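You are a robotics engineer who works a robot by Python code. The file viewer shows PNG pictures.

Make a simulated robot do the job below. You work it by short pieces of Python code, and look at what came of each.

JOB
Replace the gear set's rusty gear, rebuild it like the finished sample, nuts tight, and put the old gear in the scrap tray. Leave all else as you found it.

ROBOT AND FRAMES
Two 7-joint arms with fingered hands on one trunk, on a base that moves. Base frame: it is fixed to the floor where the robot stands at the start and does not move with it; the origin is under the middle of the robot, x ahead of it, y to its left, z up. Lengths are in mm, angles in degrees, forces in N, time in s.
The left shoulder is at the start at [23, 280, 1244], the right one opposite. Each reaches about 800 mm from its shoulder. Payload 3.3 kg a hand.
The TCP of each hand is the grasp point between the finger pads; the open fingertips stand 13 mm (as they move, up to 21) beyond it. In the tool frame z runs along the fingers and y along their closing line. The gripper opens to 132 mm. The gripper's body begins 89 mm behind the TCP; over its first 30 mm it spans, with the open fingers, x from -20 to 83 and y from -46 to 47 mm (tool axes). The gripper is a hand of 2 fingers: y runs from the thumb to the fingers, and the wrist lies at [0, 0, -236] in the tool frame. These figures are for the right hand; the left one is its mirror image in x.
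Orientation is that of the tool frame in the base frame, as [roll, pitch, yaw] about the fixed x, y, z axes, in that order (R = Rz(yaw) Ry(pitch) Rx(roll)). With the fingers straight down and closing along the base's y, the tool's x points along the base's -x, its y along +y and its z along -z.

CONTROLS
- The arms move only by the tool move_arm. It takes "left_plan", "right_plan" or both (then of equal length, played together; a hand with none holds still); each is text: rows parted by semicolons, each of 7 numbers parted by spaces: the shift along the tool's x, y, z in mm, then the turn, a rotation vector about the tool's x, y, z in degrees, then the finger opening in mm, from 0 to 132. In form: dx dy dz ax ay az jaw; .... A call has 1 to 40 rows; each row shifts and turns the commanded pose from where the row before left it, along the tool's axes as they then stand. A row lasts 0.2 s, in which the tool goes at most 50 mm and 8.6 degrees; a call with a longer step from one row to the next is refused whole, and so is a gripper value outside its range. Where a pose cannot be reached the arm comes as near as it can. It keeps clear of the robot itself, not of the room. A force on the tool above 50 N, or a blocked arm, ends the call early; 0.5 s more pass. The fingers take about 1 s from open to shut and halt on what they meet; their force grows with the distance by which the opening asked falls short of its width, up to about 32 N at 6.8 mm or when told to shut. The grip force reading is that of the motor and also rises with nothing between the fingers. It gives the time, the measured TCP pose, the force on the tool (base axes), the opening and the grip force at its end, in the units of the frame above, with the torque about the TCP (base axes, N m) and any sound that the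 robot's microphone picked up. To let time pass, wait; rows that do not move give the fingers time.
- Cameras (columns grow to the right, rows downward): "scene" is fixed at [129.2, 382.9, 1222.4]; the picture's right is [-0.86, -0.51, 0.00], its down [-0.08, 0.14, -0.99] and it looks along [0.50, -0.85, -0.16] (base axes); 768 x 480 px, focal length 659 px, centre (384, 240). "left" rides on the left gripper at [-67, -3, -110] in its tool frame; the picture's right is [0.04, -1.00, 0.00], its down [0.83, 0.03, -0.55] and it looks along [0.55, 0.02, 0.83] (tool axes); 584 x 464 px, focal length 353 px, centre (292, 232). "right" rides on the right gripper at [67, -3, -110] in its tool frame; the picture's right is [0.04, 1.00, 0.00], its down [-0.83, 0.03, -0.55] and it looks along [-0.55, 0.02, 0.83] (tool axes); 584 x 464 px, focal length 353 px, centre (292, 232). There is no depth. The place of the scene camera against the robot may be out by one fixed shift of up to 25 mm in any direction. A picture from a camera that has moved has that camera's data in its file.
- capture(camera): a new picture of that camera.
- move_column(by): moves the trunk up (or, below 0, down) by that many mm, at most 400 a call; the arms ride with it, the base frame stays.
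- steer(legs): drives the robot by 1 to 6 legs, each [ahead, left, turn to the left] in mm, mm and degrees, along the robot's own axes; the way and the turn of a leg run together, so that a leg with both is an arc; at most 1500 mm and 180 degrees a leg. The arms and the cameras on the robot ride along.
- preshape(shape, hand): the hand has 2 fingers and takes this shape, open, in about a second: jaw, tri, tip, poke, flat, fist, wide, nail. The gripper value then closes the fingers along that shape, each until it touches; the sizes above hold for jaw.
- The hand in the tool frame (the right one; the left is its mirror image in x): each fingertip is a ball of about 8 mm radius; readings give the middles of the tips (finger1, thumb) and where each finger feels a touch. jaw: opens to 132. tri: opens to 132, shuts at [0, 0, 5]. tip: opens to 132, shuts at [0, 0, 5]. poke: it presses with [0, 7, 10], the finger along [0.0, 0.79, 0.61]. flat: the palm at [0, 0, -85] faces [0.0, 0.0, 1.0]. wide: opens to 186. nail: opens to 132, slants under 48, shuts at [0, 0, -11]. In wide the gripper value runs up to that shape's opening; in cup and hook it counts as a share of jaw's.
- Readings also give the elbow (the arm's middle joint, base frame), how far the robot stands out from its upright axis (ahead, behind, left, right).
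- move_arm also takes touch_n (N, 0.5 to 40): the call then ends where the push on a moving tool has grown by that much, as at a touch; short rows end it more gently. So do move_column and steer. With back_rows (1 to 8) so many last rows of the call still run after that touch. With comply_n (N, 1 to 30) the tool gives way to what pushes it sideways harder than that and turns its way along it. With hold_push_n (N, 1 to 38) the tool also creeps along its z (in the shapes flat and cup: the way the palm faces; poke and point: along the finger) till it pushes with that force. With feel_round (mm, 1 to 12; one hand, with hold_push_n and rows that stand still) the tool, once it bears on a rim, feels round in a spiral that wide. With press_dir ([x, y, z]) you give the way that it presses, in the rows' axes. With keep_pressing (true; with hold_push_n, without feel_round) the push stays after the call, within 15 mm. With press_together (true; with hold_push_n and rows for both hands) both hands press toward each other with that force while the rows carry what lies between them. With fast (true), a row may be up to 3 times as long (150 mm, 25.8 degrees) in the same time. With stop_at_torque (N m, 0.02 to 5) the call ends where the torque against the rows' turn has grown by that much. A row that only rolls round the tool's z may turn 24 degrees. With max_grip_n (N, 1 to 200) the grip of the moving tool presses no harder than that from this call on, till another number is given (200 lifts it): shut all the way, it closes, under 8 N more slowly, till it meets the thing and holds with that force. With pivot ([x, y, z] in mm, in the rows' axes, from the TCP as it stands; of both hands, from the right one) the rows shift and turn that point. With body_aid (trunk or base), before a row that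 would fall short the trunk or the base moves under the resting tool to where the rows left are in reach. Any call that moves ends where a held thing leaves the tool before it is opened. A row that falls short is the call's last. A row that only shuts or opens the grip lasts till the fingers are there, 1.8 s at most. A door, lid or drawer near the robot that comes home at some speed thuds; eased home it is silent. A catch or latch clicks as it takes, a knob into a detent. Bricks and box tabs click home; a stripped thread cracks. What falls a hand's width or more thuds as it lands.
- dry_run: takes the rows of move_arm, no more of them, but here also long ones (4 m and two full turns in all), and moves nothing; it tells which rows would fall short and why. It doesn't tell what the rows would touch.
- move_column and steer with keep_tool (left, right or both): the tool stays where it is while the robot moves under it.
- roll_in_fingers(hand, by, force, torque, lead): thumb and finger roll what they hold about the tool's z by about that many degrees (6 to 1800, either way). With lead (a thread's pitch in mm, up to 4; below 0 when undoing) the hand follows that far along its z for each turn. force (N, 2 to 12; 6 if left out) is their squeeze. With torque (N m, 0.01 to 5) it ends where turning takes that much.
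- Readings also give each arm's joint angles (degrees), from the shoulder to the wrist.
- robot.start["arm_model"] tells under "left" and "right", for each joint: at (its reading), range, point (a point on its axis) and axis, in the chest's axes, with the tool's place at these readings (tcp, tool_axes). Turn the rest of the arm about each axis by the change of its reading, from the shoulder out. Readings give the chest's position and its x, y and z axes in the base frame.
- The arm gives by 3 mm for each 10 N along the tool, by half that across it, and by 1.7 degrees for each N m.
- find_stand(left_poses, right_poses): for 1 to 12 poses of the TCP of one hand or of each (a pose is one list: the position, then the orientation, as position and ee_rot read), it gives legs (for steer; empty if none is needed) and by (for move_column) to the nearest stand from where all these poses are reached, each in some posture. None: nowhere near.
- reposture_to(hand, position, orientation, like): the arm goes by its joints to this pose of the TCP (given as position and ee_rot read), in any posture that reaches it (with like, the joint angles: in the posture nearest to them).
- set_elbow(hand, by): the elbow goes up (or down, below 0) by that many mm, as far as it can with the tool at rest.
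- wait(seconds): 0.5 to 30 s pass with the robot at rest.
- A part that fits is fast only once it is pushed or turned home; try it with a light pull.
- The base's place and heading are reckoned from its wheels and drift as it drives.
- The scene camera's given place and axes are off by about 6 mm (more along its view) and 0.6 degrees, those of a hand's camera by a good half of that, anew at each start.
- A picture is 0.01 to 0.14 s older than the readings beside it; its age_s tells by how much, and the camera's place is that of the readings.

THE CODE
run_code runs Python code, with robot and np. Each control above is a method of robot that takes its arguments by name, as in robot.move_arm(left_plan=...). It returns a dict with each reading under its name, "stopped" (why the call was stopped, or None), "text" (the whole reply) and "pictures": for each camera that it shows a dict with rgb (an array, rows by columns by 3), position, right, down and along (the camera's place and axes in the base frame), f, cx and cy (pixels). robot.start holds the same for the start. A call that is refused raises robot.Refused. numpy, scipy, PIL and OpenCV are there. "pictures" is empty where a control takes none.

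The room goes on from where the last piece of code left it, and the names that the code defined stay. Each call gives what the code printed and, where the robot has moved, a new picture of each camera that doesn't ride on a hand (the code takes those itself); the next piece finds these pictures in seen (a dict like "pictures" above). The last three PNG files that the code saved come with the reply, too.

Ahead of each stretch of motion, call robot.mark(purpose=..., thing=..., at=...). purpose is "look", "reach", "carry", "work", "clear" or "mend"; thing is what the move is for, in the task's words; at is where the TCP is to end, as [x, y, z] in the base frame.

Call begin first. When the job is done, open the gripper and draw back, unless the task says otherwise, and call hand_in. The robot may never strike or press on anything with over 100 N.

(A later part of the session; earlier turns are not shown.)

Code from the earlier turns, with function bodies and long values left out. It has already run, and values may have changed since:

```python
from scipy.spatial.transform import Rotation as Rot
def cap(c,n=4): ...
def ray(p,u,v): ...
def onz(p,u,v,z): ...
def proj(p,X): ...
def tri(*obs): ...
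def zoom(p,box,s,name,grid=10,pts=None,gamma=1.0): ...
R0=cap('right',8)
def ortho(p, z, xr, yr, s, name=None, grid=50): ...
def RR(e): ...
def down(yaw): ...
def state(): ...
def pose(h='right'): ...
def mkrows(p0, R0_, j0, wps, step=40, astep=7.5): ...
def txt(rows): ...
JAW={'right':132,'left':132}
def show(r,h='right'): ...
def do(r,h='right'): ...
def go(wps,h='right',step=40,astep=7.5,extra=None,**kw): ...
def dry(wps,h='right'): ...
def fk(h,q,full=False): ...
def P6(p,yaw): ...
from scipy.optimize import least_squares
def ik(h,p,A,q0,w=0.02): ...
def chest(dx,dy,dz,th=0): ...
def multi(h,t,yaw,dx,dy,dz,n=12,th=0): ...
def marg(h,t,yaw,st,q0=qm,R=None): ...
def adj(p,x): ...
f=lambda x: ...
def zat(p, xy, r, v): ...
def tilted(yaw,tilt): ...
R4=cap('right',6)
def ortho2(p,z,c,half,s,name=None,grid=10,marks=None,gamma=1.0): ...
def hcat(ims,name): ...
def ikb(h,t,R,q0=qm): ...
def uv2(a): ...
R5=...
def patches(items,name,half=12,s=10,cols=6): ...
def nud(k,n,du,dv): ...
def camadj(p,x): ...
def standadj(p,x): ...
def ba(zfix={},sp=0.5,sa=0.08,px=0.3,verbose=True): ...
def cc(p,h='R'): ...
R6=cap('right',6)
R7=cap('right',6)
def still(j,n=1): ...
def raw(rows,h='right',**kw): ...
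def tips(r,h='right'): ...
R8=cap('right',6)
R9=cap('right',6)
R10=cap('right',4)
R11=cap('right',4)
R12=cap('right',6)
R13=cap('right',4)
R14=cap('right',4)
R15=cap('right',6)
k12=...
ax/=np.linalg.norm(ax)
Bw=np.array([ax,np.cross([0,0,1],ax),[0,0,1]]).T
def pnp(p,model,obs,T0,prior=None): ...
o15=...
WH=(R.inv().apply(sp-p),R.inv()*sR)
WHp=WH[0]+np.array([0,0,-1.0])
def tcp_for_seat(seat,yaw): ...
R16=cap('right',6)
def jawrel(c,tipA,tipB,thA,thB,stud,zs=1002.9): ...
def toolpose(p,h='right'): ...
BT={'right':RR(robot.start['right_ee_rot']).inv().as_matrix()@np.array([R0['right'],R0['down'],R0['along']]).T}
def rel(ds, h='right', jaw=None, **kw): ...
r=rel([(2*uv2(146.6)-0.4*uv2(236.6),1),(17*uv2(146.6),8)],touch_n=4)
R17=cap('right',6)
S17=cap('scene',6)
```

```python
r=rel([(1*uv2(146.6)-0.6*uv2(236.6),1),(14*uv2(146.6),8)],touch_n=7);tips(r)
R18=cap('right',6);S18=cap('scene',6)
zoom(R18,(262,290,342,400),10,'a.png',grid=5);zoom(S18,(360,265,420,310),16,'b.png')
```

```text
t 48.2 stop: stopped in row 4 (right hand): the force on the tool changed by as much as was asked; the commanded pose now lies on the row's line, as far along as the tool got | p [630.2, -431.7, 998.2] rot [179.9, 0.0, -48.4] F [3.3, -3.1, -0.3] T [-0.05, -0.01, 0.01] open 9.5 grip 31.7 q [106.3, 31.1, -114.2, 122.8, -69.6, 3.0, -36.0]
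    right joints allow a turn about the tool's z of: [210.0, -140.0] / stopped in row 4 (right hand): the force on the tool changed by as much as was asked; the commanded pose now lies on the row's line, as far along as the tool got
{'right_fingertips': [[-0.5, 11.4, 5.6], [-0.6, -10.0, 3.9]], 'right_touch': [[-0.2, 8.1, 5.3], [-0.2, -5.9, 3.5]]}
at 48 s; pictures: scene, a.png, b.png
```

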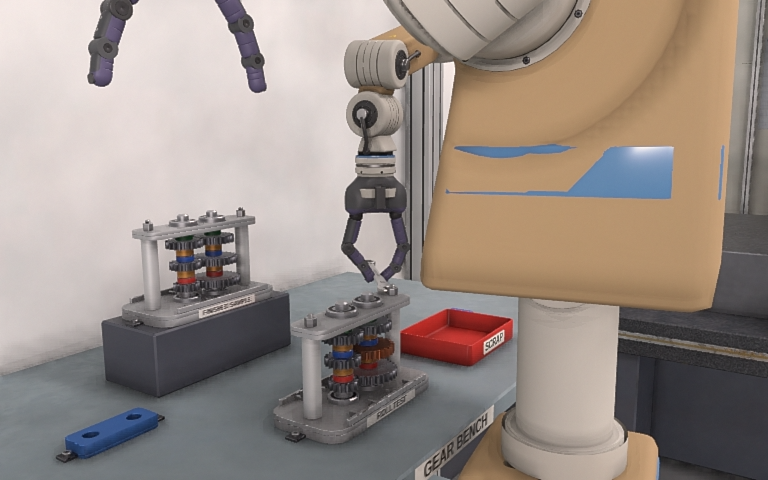

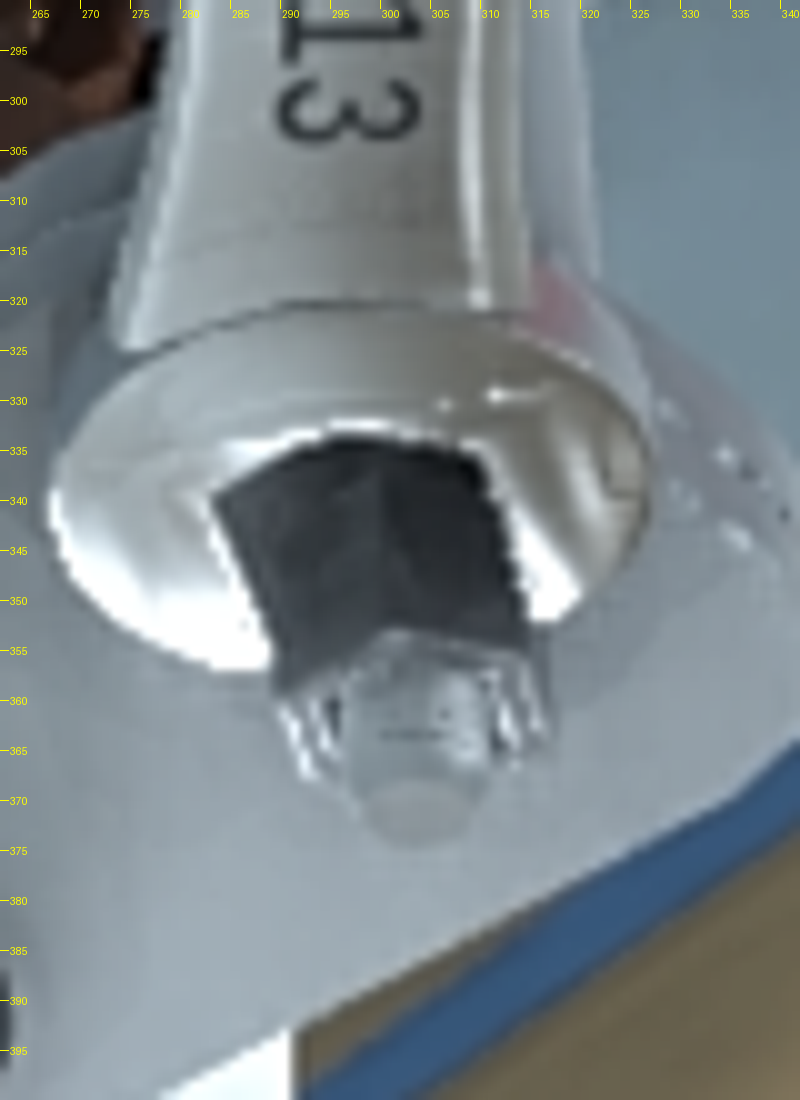

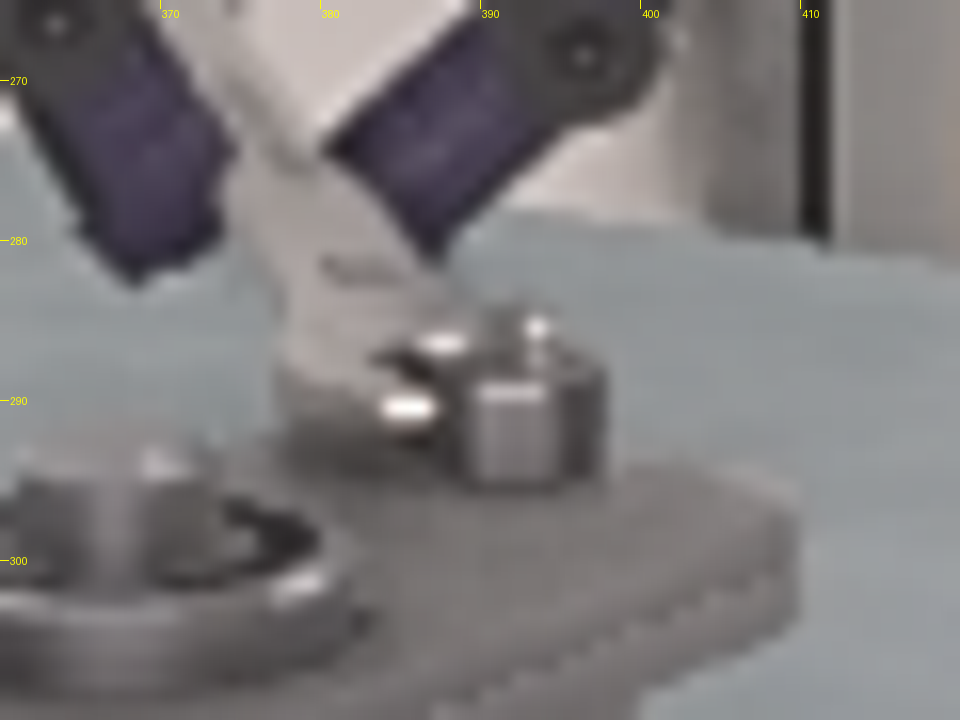

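```python
R18=cap('right',12)
zoom(R18,(278,338,324,380),24,'a.png',grid=2,gamma=0.7);zoom(R17,(278,338,324,380),24,'b.png',grid=2,gamma=0.7)
zoom(R14,(262,315,335,365),16,'c.png',grid=5)
```

```text
at 48 s; pictures: a.png, b.png, c.png
```

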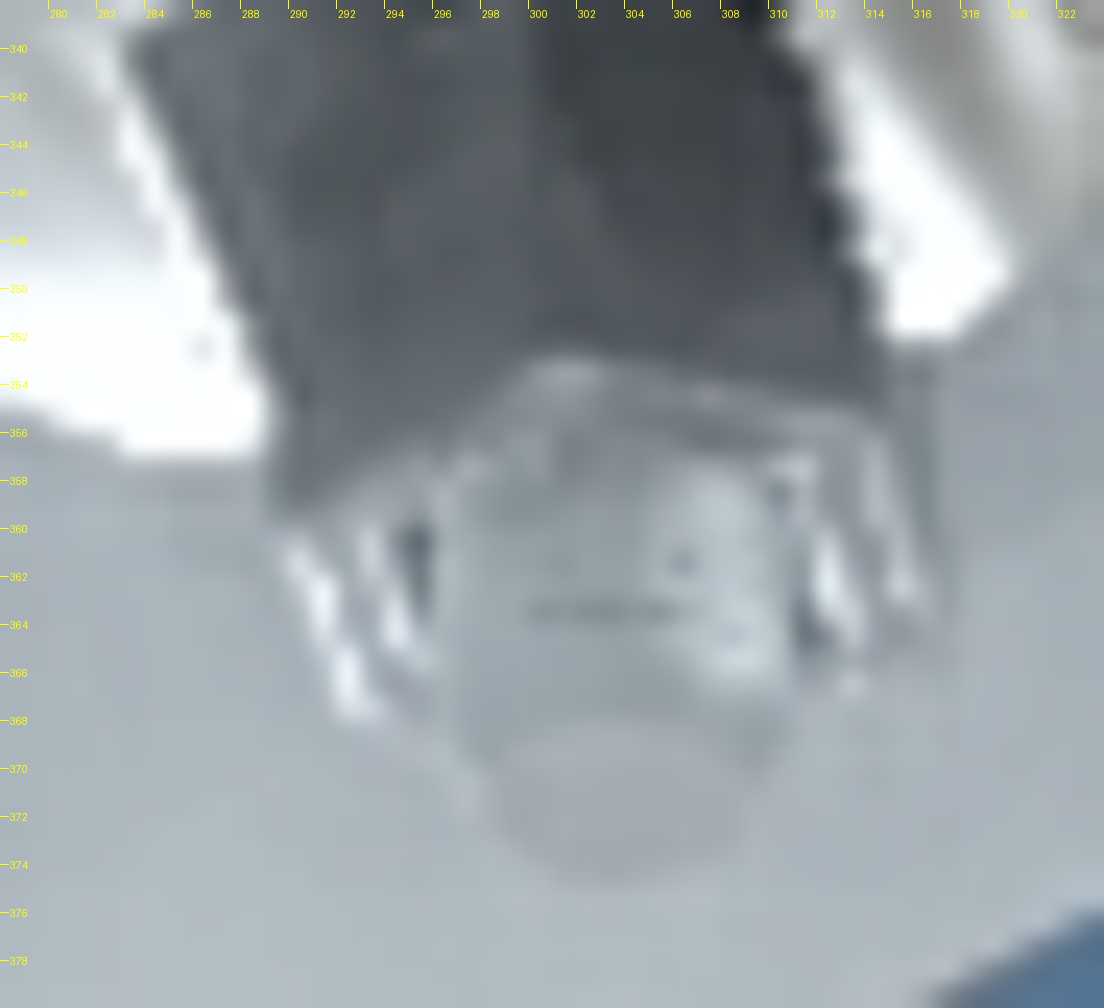

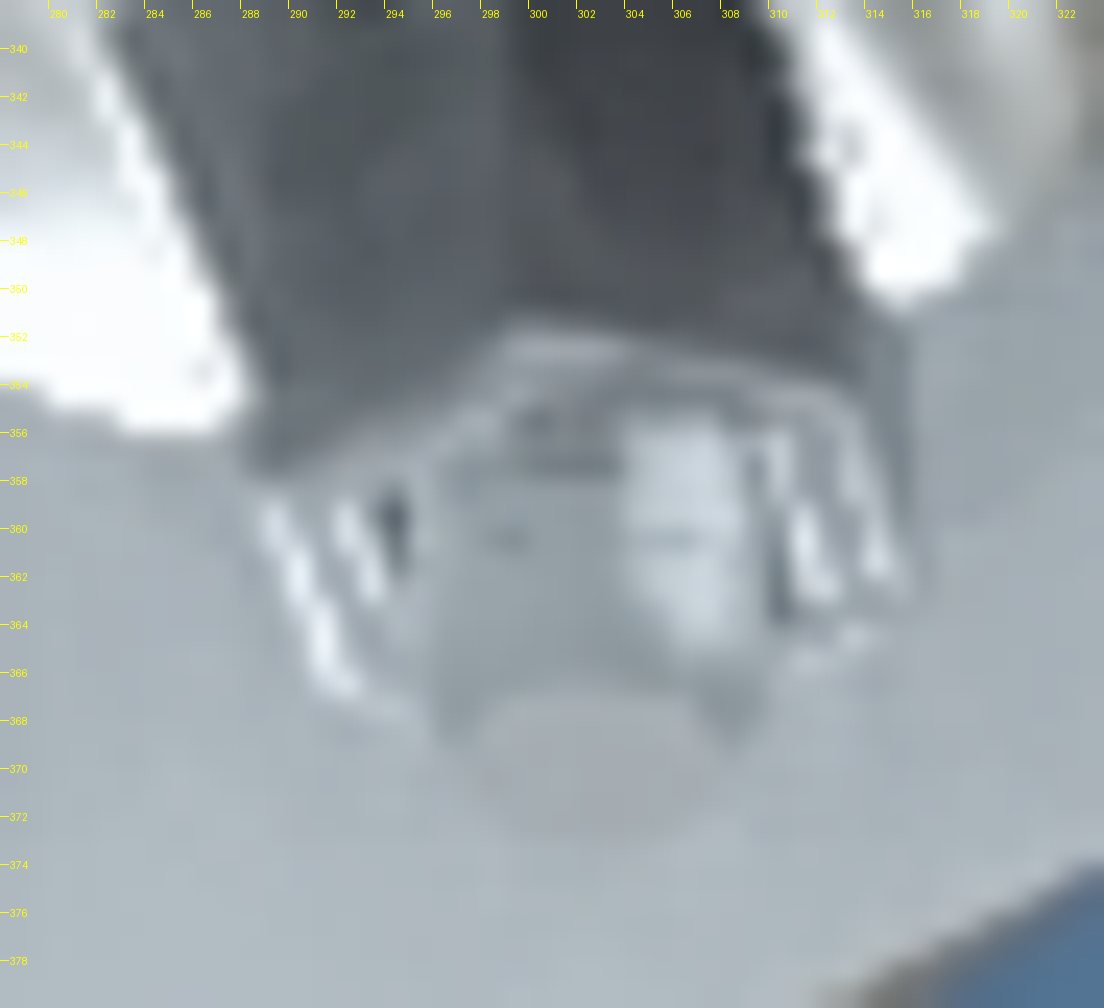

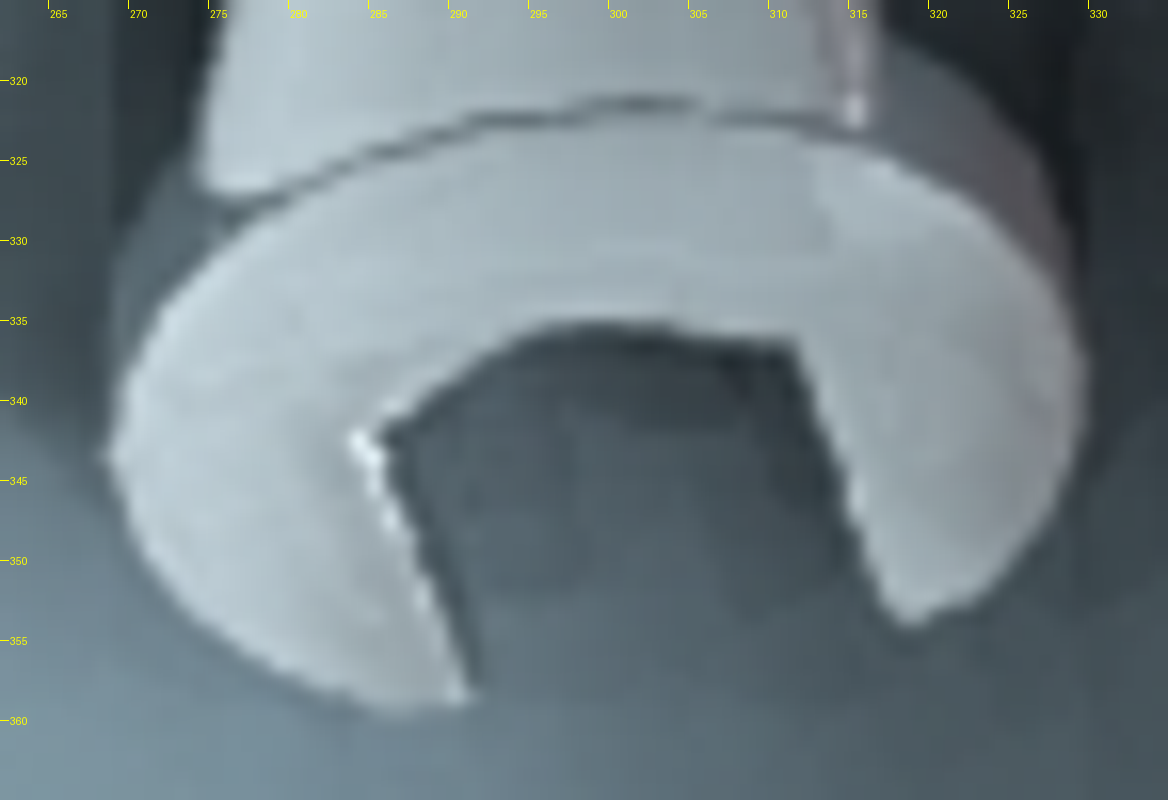

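```python
p,R=pose();seat=p+R.apply(WHp)
dR=Rot.from_rotvec(np.radians(2.0)*uv2(146.6))*Rot.from_rotvec(np.radians(-2.0)*uv2(236.6))
R2=dR*R
def tc(seat,R_): return seat-R_.apply(WHp)
s1=seat-2.5*uv2(146.6)+1.8*uv2(236.6)
r=go([(tc(s1,R2),R2,0,2.5)]);
r=rel([(16*uv2(146.6),10)],touch_n=9);tips(r)
R19=cap('right',6);S19=cap('scene',6)
zoom(R19,(262,290,342,400),10,'a.png',grid=5);zoom(S19,(360,265,420,310),16,'b.png')
```

```text
t 48.9 stop: None | p [630.6, -432.0, 998.1] rot [177.7, 1.4, -48.5] F [-0.1, -0.3, -0.1] T [-0.01, 0.02, -0.03] open 9.5 grip 32.3 q [105.8, 30.6, -114.5, 119.4, -69.7, 6.3, -38.8]
    right joints allow a turn about the tool's z of: [210.0, -130.0]
t 50.5 stop: stopped in row 6 (right hand): the force on the tool changed by as much as was asked; the commanded pose now lies on the row's line, as far along as the tool got | p [629.0, -433.6, 998.3] rot [177.7, 1.2, -48.5] F [3.4, -3.3, -0.2] T [0.0, -0.02, -0.1] open 9.5 grip 31.7 q [105.8, 30.6, -114.3, 120.2, -70.0, 5.9, -37.9]
    right joints allow a turn about the tool's z of: [210.0, -130.0] / stopped in row 6 (right hand): the force on the tool changed by as much as was asked; the commanded pose now lies on the row's line, as far along as the tool got
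{'right_fingertips': [[-0.5, 11.4, 5.6], [-0.6, -10.0, 3.9]], 'right_touch': [[0.6, 8.3, 4.5], [0.2, -6.1, 4.5]]}
at 51 s; pictures: scene, a.png, b.png
```

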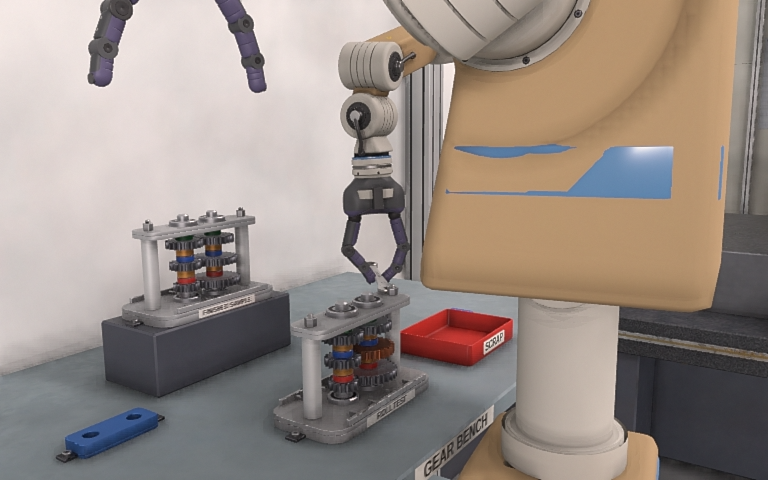

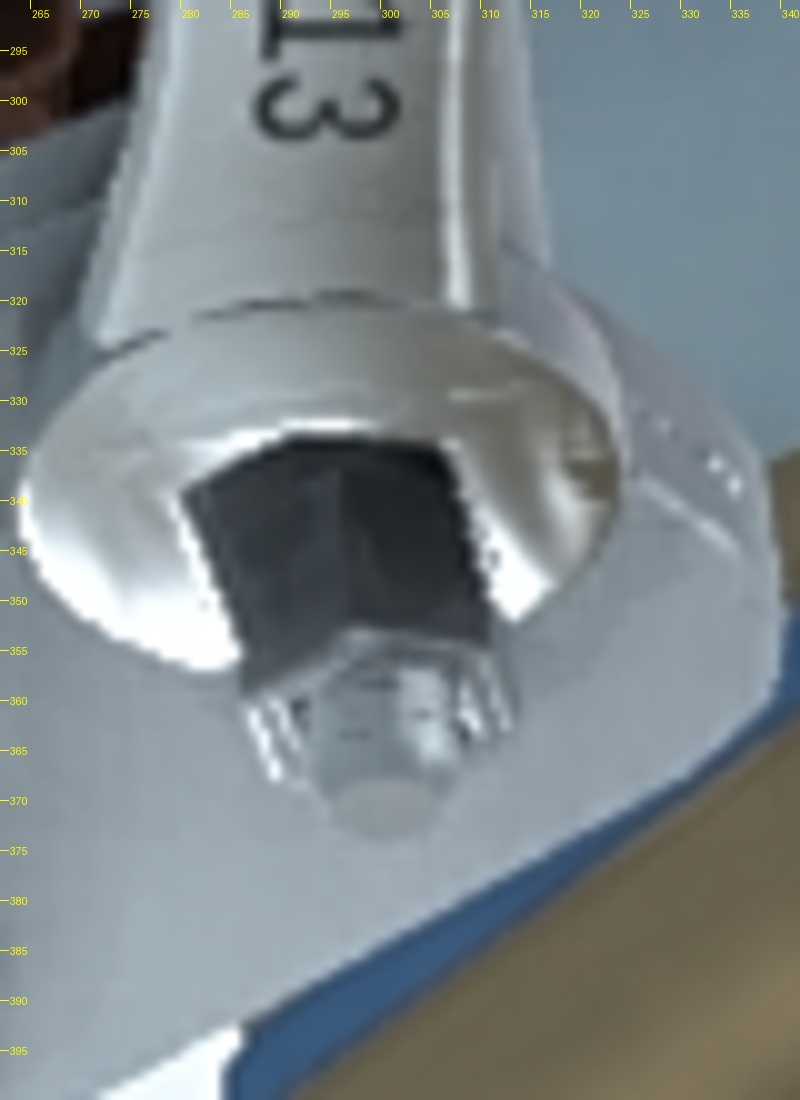

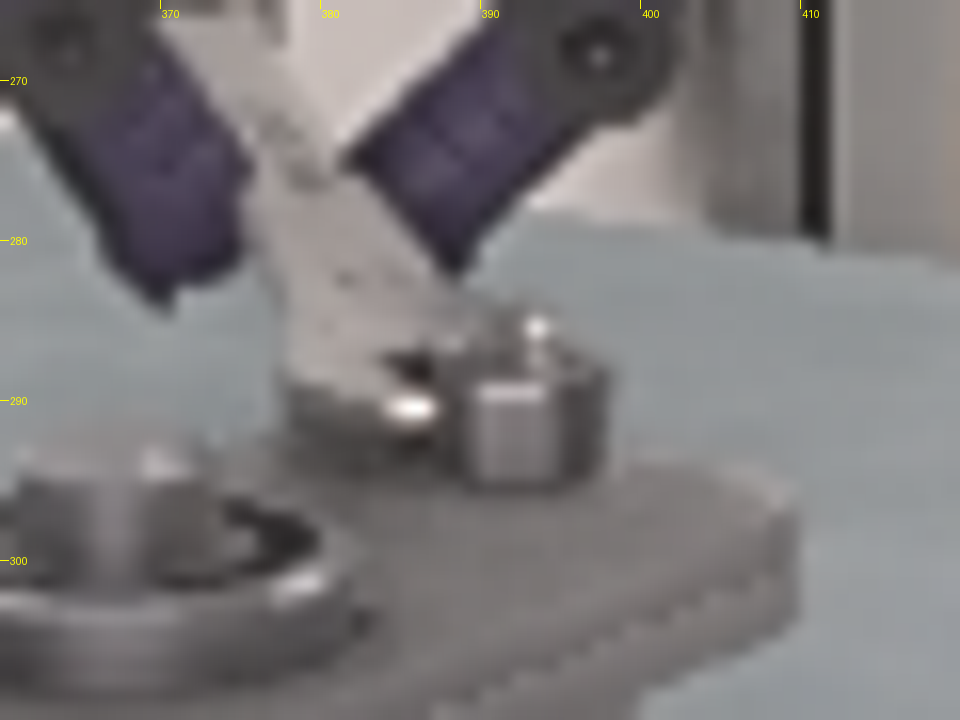

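```python
def wiggle(jd,seq,push=3.5,h='right'):
    # jd: jaw direction (deg); seq: (sideways mm toward jd+90, turn deg about base z, rows)
    p,R=pose(h);lat=R.inv().apply(uv2(jd+90));zz=R.inv().apply([0,0,1]);rows=[]
    for s,a,n in seq: rows+=[list(lat*s/n)+list(zz*a/n)+[0]]*n
    return raw(rows,h,hold_push_n=push,press_dir=[float(x) for x in R.inv().apply(uv2(jd))],pivot=[float(x) for x in WHp])
r=wiggle(146.6,[(-4.3,5,5),(4.5,0,5),(-2.2,-5,5),(0,0,4)]);tips(r)
R20=cap('right',6);S20=cap('scene',6)
zoom(R20,(262,290,342,400),10,'a.png',grid=5);zoom(S20,(360,265,420,310),16,'b.png')
```

```text
t 54.5 stop: None | p [631.9, -430.7, 997.6] rot [177.7, 1.4, -48.3] F [2.3, -2.4, -1.0] T [0.02, 0.01, -0.01] open 9.3 grip 32.2 q [105.5, 30.5, -113.9, 119.3, -70.1, 6.1, -38.7]
    right joints allow a turn about the tool's z of: [210.0, -130.0]
{'right_fingertips': [[-0.2, 12.0, 3.5], [-0.9, -11.4, 4.3]], 'right_touch': [[-0.4, 6.8, 4.4], [-0.3, -6.1, 3.7]]}
at 55 s; pictures: scene, a.png, b.png
```

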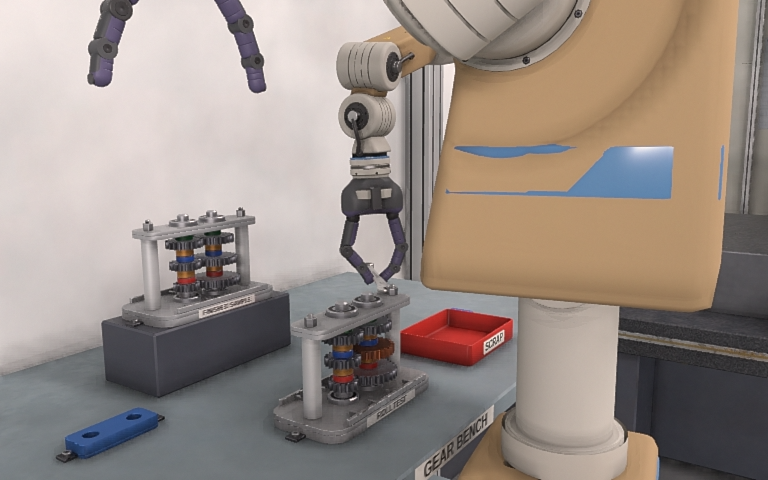

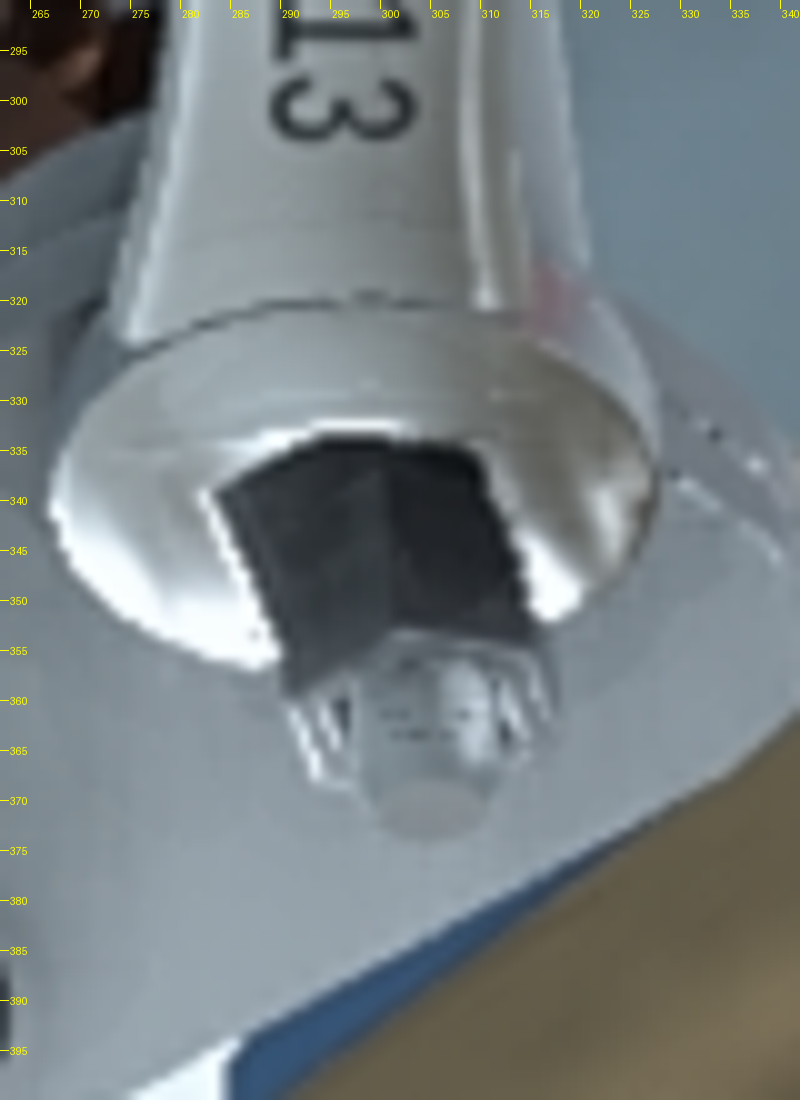

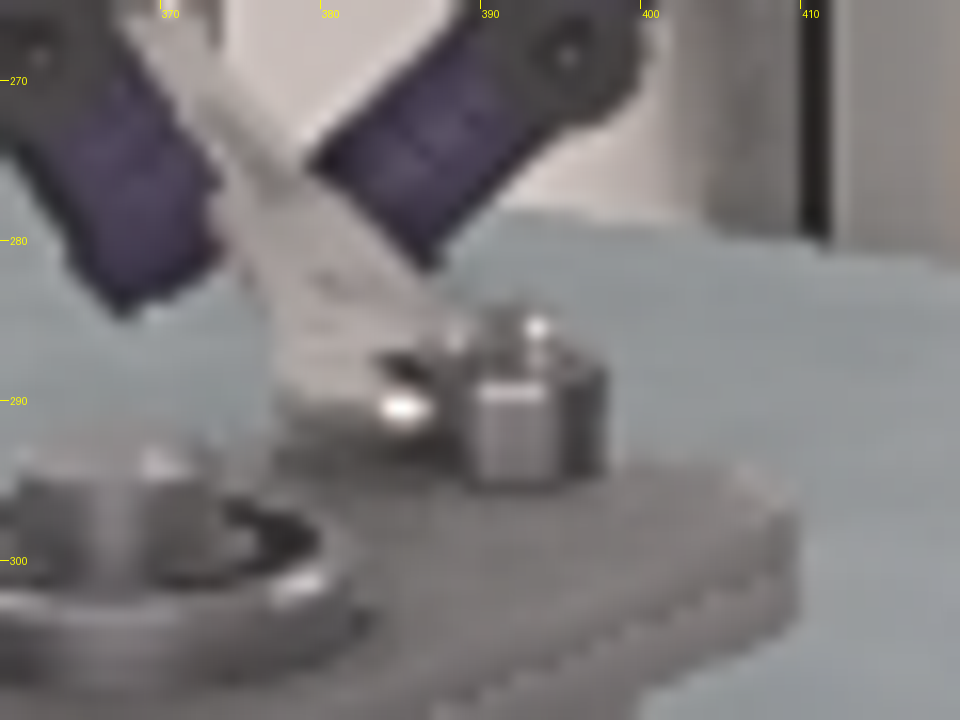

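```python
from scipy.ndimage import map_coordinates, gaussian_filter
def gray(p): return gaussian_filter(p['rgb'].astype(float).mean(2),0.6)
def samp(g,uv): return map_coordinates(g,[uv[...,1]-0.5,uv[...,0]-0.5],order=3,mode='nearest')
def snap(g,uv,nrm,rng_=1.6,sign=None):
    ts=np.arange(-rng_,rng_+.01,0.1);Q=uv[:,None]+nrm[:,None]*ts[None,:,None]
    d=samp(g,Q+0.4*nrm[:,None])-samp(g,Q-0.4*nrm[:,None])
    sc=np.abs(d) if sign is None else d*np.reshape(sign,(-1,1))
    i=sc.argmax(1);return uv+nrm*ts[i][:,None],sc.max(1)
def dens(poly,step):
    o=[];t=[]
    for a,b in zip(poly[:-1],poly[1:]):
        a=np.array(a,float);b=np.array(b,float);n=max(1,int(np.linalg.norm(b-a)/step))
        for k in range(n): o.append(a+(b-a)*(k+.5)/n);t.append((b-a)/np.linalg.norm(b-a))
    return np.array(o),np.array(t)
polys=[[(270.5,299.8),(267.2,305),(265.7,311),(266.7,317),(270,322),(275,326),(281,328.6),(286,329)],[(286.3,327),(281.2,312)],[(282,309.5),(290,304.8)],[(292,304.3),(304.5,305.8)],[(306.2,307.5),(310.8,321.5)],[(313,324),(317,322.3),(320.5,318),(322.6,312),(322.4,306),(320,301),(316,297),(311,294)]]
g=gray(R12);EP=[];ET=[]
for pl in polys:
    u,t=dens(pl,1.5);nr=np.c_[t[:,1],-t[:,0]];u2,_=snap(g,u,nr,1.2)
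    X=np.array([onz(cc(R12),*q,877.0) for q in u2]);X2=np.array([onz(cc(R12),*q,877.0) for q in u2+t])
    EP.append(X);ET.append(X2-X)
EP=np.concatenate(EP);ET=np.concatenate(ET)
k12b={n:(v[0],v[1],v[2]+1.5) for n,v in k12.items()};WM={n:onz(cc(R12),*v) for n,v in k12b.items()}
seat0=(WM['thA']+WM['thB'])/2+ax*3.8;seat0[2]=874.2
EPl=(EP-seat0)@Bw;ETl=ET@Bw;WL={n:Bw.T@(v-seat0) for n,v in WM.items()}
def fithead(c,T,pts=None,name=None,box=(258,310,342,370)):
    g=gray(c);t,Rw=T
    for it in range(6):
        X=Rw.apply(EPl)+t;u=proj(c,X);tt=proj(c,X+Rw.apply(ETl))-u;tt/=np.linalg.norm(tt,axis=1)[:,None];nr=np.c_[tt[:,1],-tt[:,0]]
        u2,w=snap(g,u,nr,2.0 if it<2 else 1.2);w=np.clip(w/10,0,1)
        def f(x):
            R_=Rot.from_rotvec(np.radians(x[3:]))*Rw
            e=((proj(c,R_.apply(EPl)+t+x[:3])-u2)*nr).sum(1)*w/0.35
            if pts: e=np.r_[e,(proj(c,R_.apply(np.array([WL[n] for n in pts]))+t+x[:3])-np.array(list(pts.values()))).ravel()/0.3]
            return np.r_[e,x/5]
        s=least_squares(f,np.zeros(6),loss='soft_l1');t=t+s.x[:3];Rw=Rot.from_rotvec(np.radians(s.x[3:]))*Rw
    print('seat',t,'rpy',Rw.as_euler('xyz',degrees=True),'sig',np.sqrt(np.diag(np.linalg.inv(s.jac.T@s.jac))))
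    if name: zoom(c,box,14,name,grid=5,pts=proj(c,Rw.apply(EPl)+t))
    return t,Rw
def init(c):
    Rt,cpos=toolpose(c);tp=cpos-Rt.apply([67,-3,-110]);return tp+Rt.apply([-73.7,2.8,6.8]),Rt*WH[1]
T14=fithead(cc(R14),init(R14),name='a.png')
T15=fithead(cc(R15),init(R15),pts={n:o15[n] for n in ['w13','G','E']})
T20=fithead(cc(R20),init(R20),name='b.png')
T19=fithead(cc(R19),(init(R19)[0]-1.7*uv2(221),init(R19)[1]))
```

```text
seat [ 641.2 -638.4  871.1] rpy [-1.7  1.9 91.9] sig [0.1 0.4 0.3 0.4 0.3 0.5]
seat [ 590.6 -395.3 1016.3] rpy [ -1.5   3.4 146.3] sig [0.3 0.3 0.3 0.3 0.3 0.1]
seat [ 578.  -378.6  991.2] rpy [  1.9   1.2 150. ] sig [0.3 0.3 0.4 0.3 0.5 0.6]
seat [ 577.9 -378.6  991.3] rpy [ -0.1   1.9 146.7] sig [0.3 0.3 0.4 0.3 0.5 0.6]
at 55 s; pictures: a.png, b.png
```

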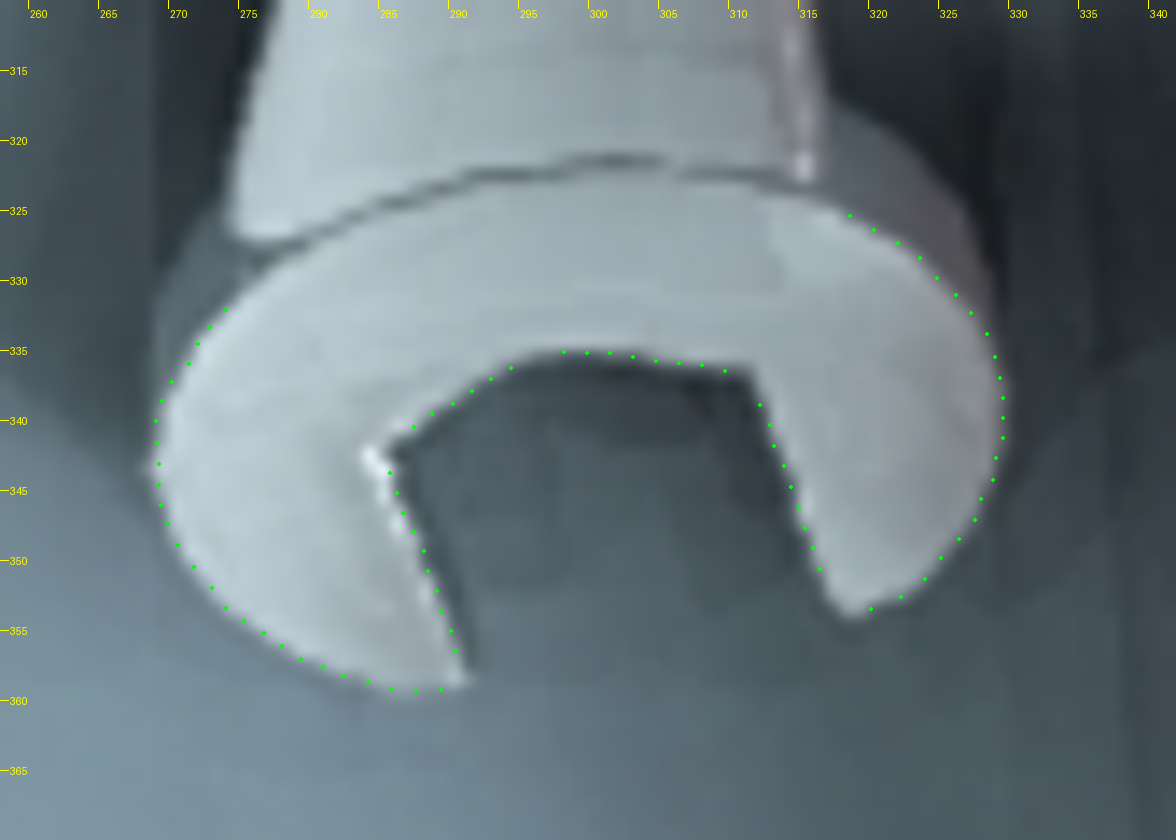

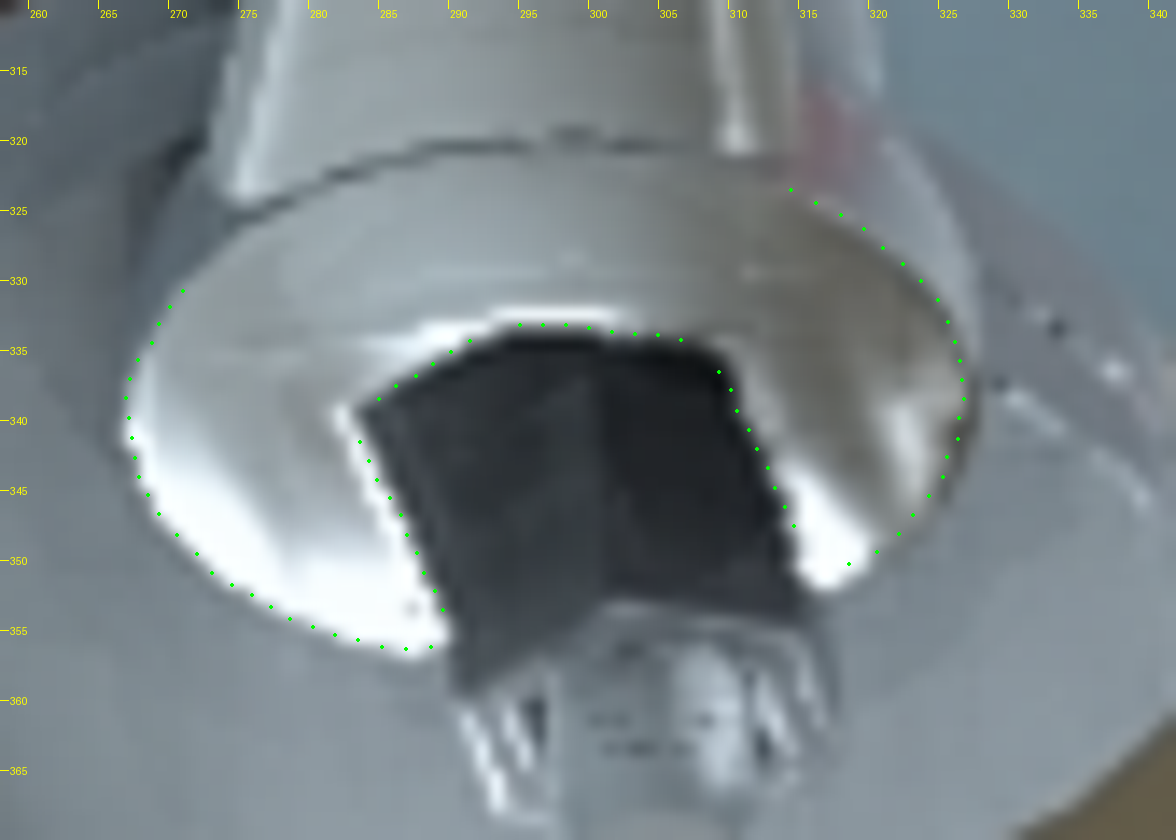

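```python
def jmove(jd,seq,h='right',piv=10,**kw):
    # seq: (ahead, sideways, up, turn, rows) of a point piv mm ahead of the seat, base-frame directions
    p,R=pose(h);rows=[];Rc=R
    for f_,s,u,a,n in seq:
        for i in range(n):
            d=(f_*uv2(jd)+s*uv2(jd+90)+np.array([0,0,u]))/n
            rv=Rc.inv().apply([0,0,a/n]);rows.append(list(Rc.inv().apply(d))+list(rv)+[0]);Rc=Rc*Rot.from_rotvec(np.radians(rv))
    pv=WHp+piv*WH[1].apply([1,0,0])
    return raw(rows,h,pivot=[float(x) for x in pv],**kw)
r=jmove(146.6,[(-4,0,0.7,0,1),(0,-0.9,0,9,3)])
r=jmove(146.6,[(7,0,0,0,7)],touch_n=2)
R21=cap('right',6);zoom(R21,(262,310,342,385),14,'a.png',grid=5,gamma=0.8)
```

```text
t 55.8 stop: None | p [641.4, -422.9, 998.2] rot [177.5, 1.6, -39.6] F [0.0, -0.2, -1.2] T [-0.04, 0.04, 0.02] open 9.3 grip 32.1 q [105.5, 27.8, -114.2, 115.0, -70.0, 7.9, -49.0]
    right joints allow a turn about the tool's z of: [220.0, -130.0]
t 57.3 stop: stopped in row 5 (right hand): the force on the tool changed by as much as was asked; the commanded pose now lies on the row's line, as far along as the tool got | p [638.9, -421.6, 997.5] rot [177.5, 1.6, -39.6] F [0.3, -1.0, -0.4] T [-0.04, -0.02, 0.01] open 9.3 grip 31.9 q [105.3, 27.7, -114.0, 115.5, -70.0, 7.5, -48.4]
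    right joints allow a turn about the tool's z of: [220.0, -130.0] / stopped in row 5 (right hand): the force on the tool changed by as much as was asked; the commanded pose now lies on the row's line, as far along as the tool got
at 57 s; pictures: scene, a.png
```

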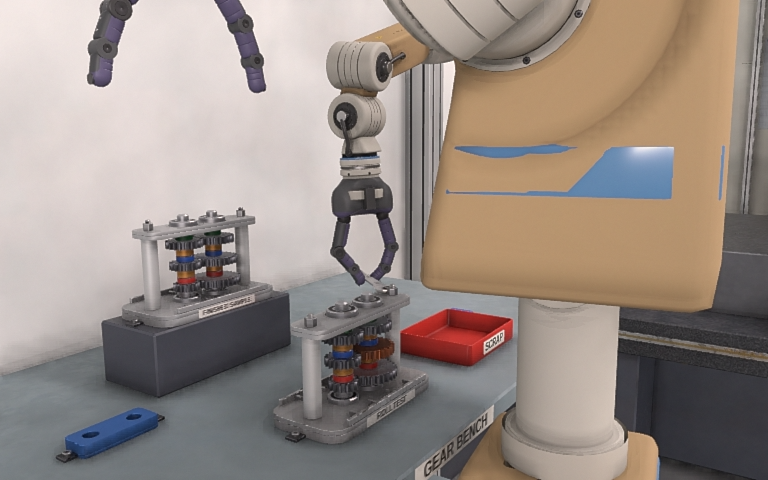

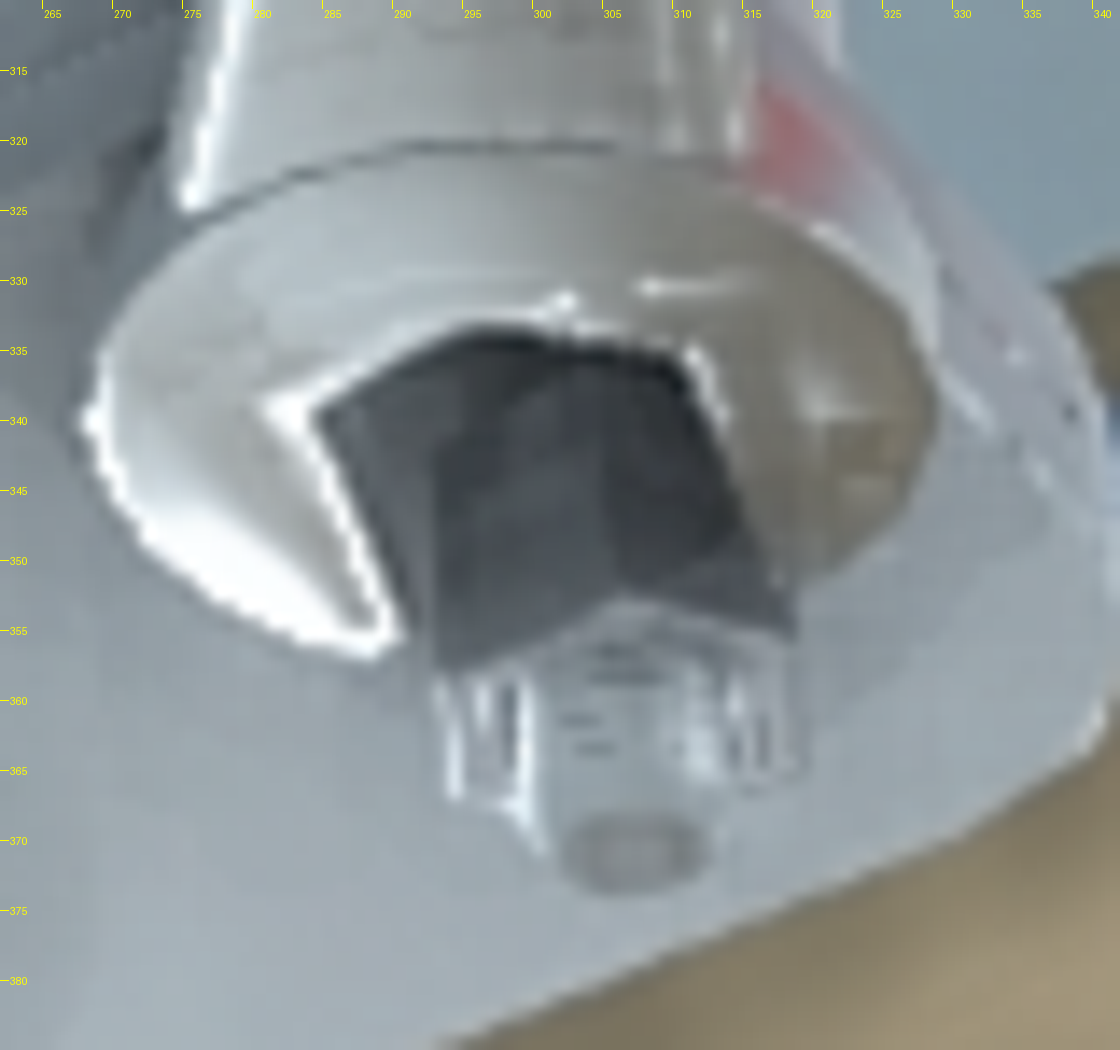

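```python
def pdir(jd,h='right'): return [float(x) for x in pose(h)[1].inv().apply(uv2(jd))]
r=jmove(146.6,[(0,3.8,0,0,5),(0,0,0,0,2),(0,0,0,-9,8),(0,0,0,0,4)],hold_push_n=2.5,press_dir=pdir(146.6))
R22=cap('right',6);zoom(R22,(262,310,342,385),14,'a.png',grid=5,gamma=0.8)
```

```text
t 61.2 stop: None | p [628.5, -433.4, 997.5] rot [177.7, 1.6, -48.6] F [2.1, -1.2, 0.7] T [0.01, -0.04, -0.03] open 9.3 grip 31.9 q [105.0, 31.2, -113.4, 119.6, -70.6, 6.1, -38.9]
    right joints allow a turn about the tool's z of: [210.0, -130.0]
at 61 s; pictures: scene, a.png
```

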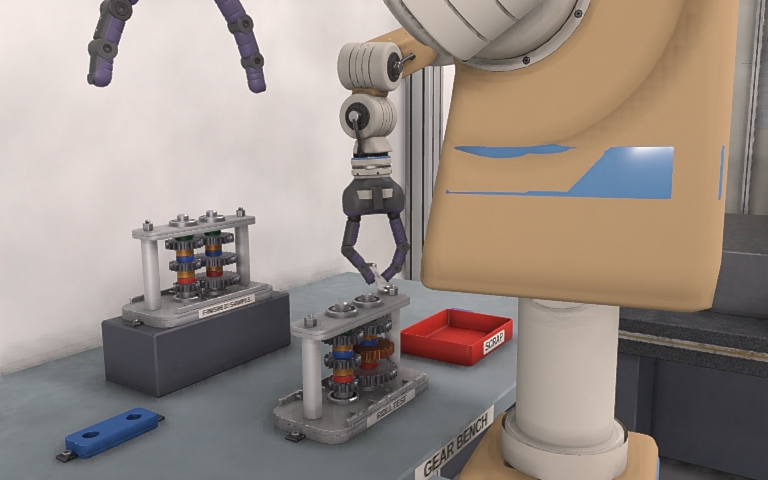

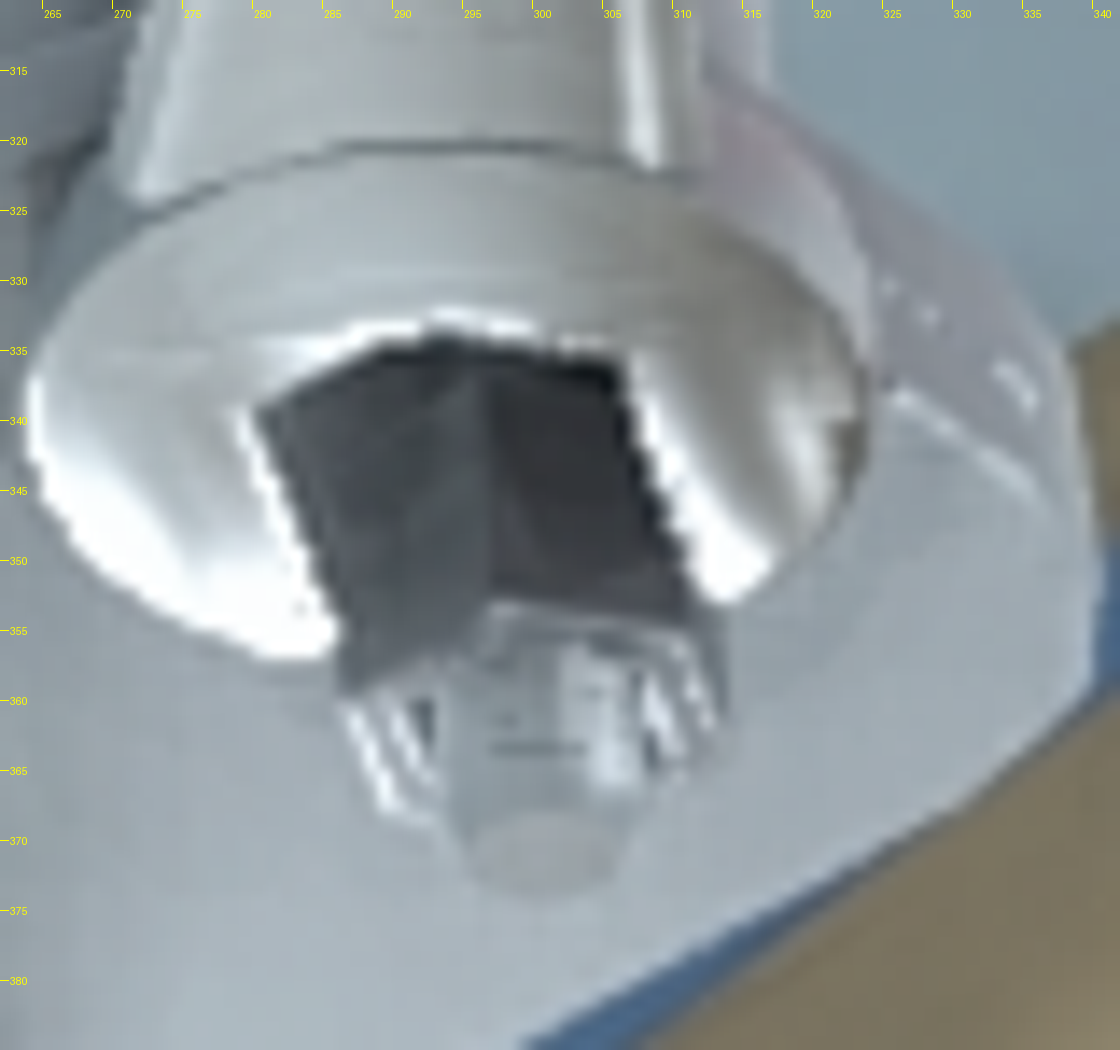

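```python
# planar texture of the handle from R7 (flat on the bench)
c7=cc(R7);z7=864.8
w13=onz(c7,294.4,312.3,z7);Gp=onz(c7,305.5,146.5,z7);ex=(w13-Gp)/np.linalg.norm(w13-Gp);Bh=np.array([ex,np.cross([0,0,1],ex),[0,0,1]]).T
print('len',np.linalg.norm(w13-Gp),'dir',np.degrees(np.arctan2(ex[1],ex[0])))
gx,gy=np.meshgrid(np.r_[np.arange(-72,-30,.2),np.arange(-6,6,.2)],np.arange(-3.0,3.0,.2),indexing='ij')
TP=np.stack([gx,gy,0*gx],-1)
def hp(p): 
    g=p['rgb'].astype(float).mean(2);g=np.log(g+10);return gaussian_filter(g,0.7)-gaussian_filter(g,2.5)
T7=samp(hp(R7),proj(c7,TP@Bh.T+w13))
def fittex(c,u13,uG,z):
    a=onz(c,*u13,z);b=onz(c,*uG,z);e=(a-b)/np.linalg.norm(a-b);R0_=Rot.from_euler('z',np.arctan2(e[1],e[0]));g=hp(c)
    m={'a':np.zeros(3),'b':np.array([-np.linalg.norm(w13-Gp),0,0])}
    s=least_squares(lambda x: np.r_[(proj(c,(Rot.from_rotvec(np.radians(x[3:]))*R0_).apply(np.array(list(m.values())))+a+x[:3])-np.array([u13,uG])).ravel(),x*0.01],np.zeros(6))
    a=a+s.x[:3];R0_=Rot.from_rotvec(np.radians(s.x[3:]))*R0_
    def f(x):
        v=samp(g,proj(c,(R0_*Rot.from_rotvec(np.radians(x[3:]))).apply(TP.reshape(-1,3))+a+x[:3])).reshape(T7.shape)
        o=[]
        for sl in [slice(0,210),slice(210,None)]:
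            A=v[sl]-v[sl].mean(0);B=T7[sl]-T7[sl].mean(0);o.append((A/np.linalg.norm(A)-B/np.linalg.norm(B)).ravel())
        return np.concatenate(o)
    s=least_squares(f,np.zeros(6),diff_step=None,x_scale=1.0,jac='3-point')
    Rw=R0_*Rot.from_rotvec(np.radians(s.x[3:]));print('13 at',a+s.x[:3],'rpy',Rw.as_euler('xyz',degrees=True),'cost',round(s.cost,2))
    return a+s.x[:3],Rw
fittex(cc(R8),(292.2,313.6),(302,147),864);fittex(cc(R12),(292.7,266.5),(298.5,116.5),876);fittex(cc(R14),(298.5,298.5),(308.5,146),873)
fittex(cc(R15),(298,297.7),(308.2,146.4),1019);fittex(cc(R22),(294.5,297.5),(309,146.4),995)
zoom(R22,(240,120,360,385),4,'a.png')
```

```text
len 70.77815760286944 dir 167.80595809798766
13 at [ 748.  -629.1  864.4] rpy [  0.4  -0.2 167.8] cost 0.02
13 at [ 638.1 -669.9  874.9] rpy [-1.9 -1.  77.2] cost 0.21
13 at [ 636.3 -668.6  873.9] rpy [-4.   1.  76.8] cost 0.12
13 at [ 611.5 -416.3 1018.6] rpy [ -3.5   1.8 131.1] cost 0.08
13 at [ 600.9 -401.9  993.9] rpy [  1.7   0.1 130.4] cost 0.09
at 61 s; pictures: a.png
```

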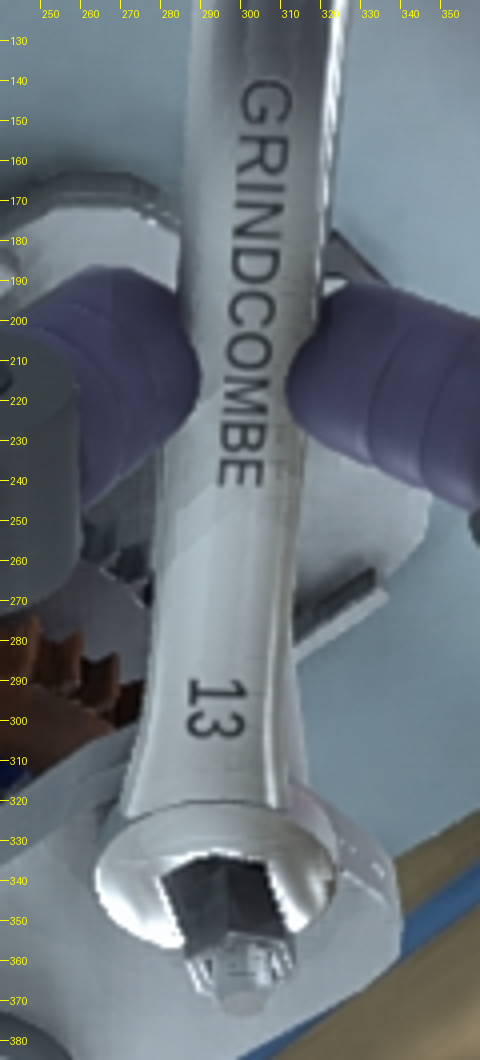

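```python
r=jmove(146.6,[(1,-1.0,0.5,0,1),(14,0,0,0,14)],touch_n=18)
R23=cap('right',6);zoom(R23,(262,310,342,385),14,'a.png',grid=5,gamma=0.8);S23=cap('scene',8);zoom(S23,(360,265,420,310),16,'b.png')
```

```text
t 64.7 stop: None | p [619.0, -428.4, 997.0] rot [177.7, 1.1, -48.8] F [9.2, -9.1, -1.0] T [-0.06, -0.05, -0.09] open 9.5 grip 32.0 q [104.9, 29.8, -112.4, 122.5, -71.1, 5.0, -34.3]
    right joints allow a turn about the tool's z of: [200.0, -140.0]
at 65 s; pictures: scene, a.png, b.png
```

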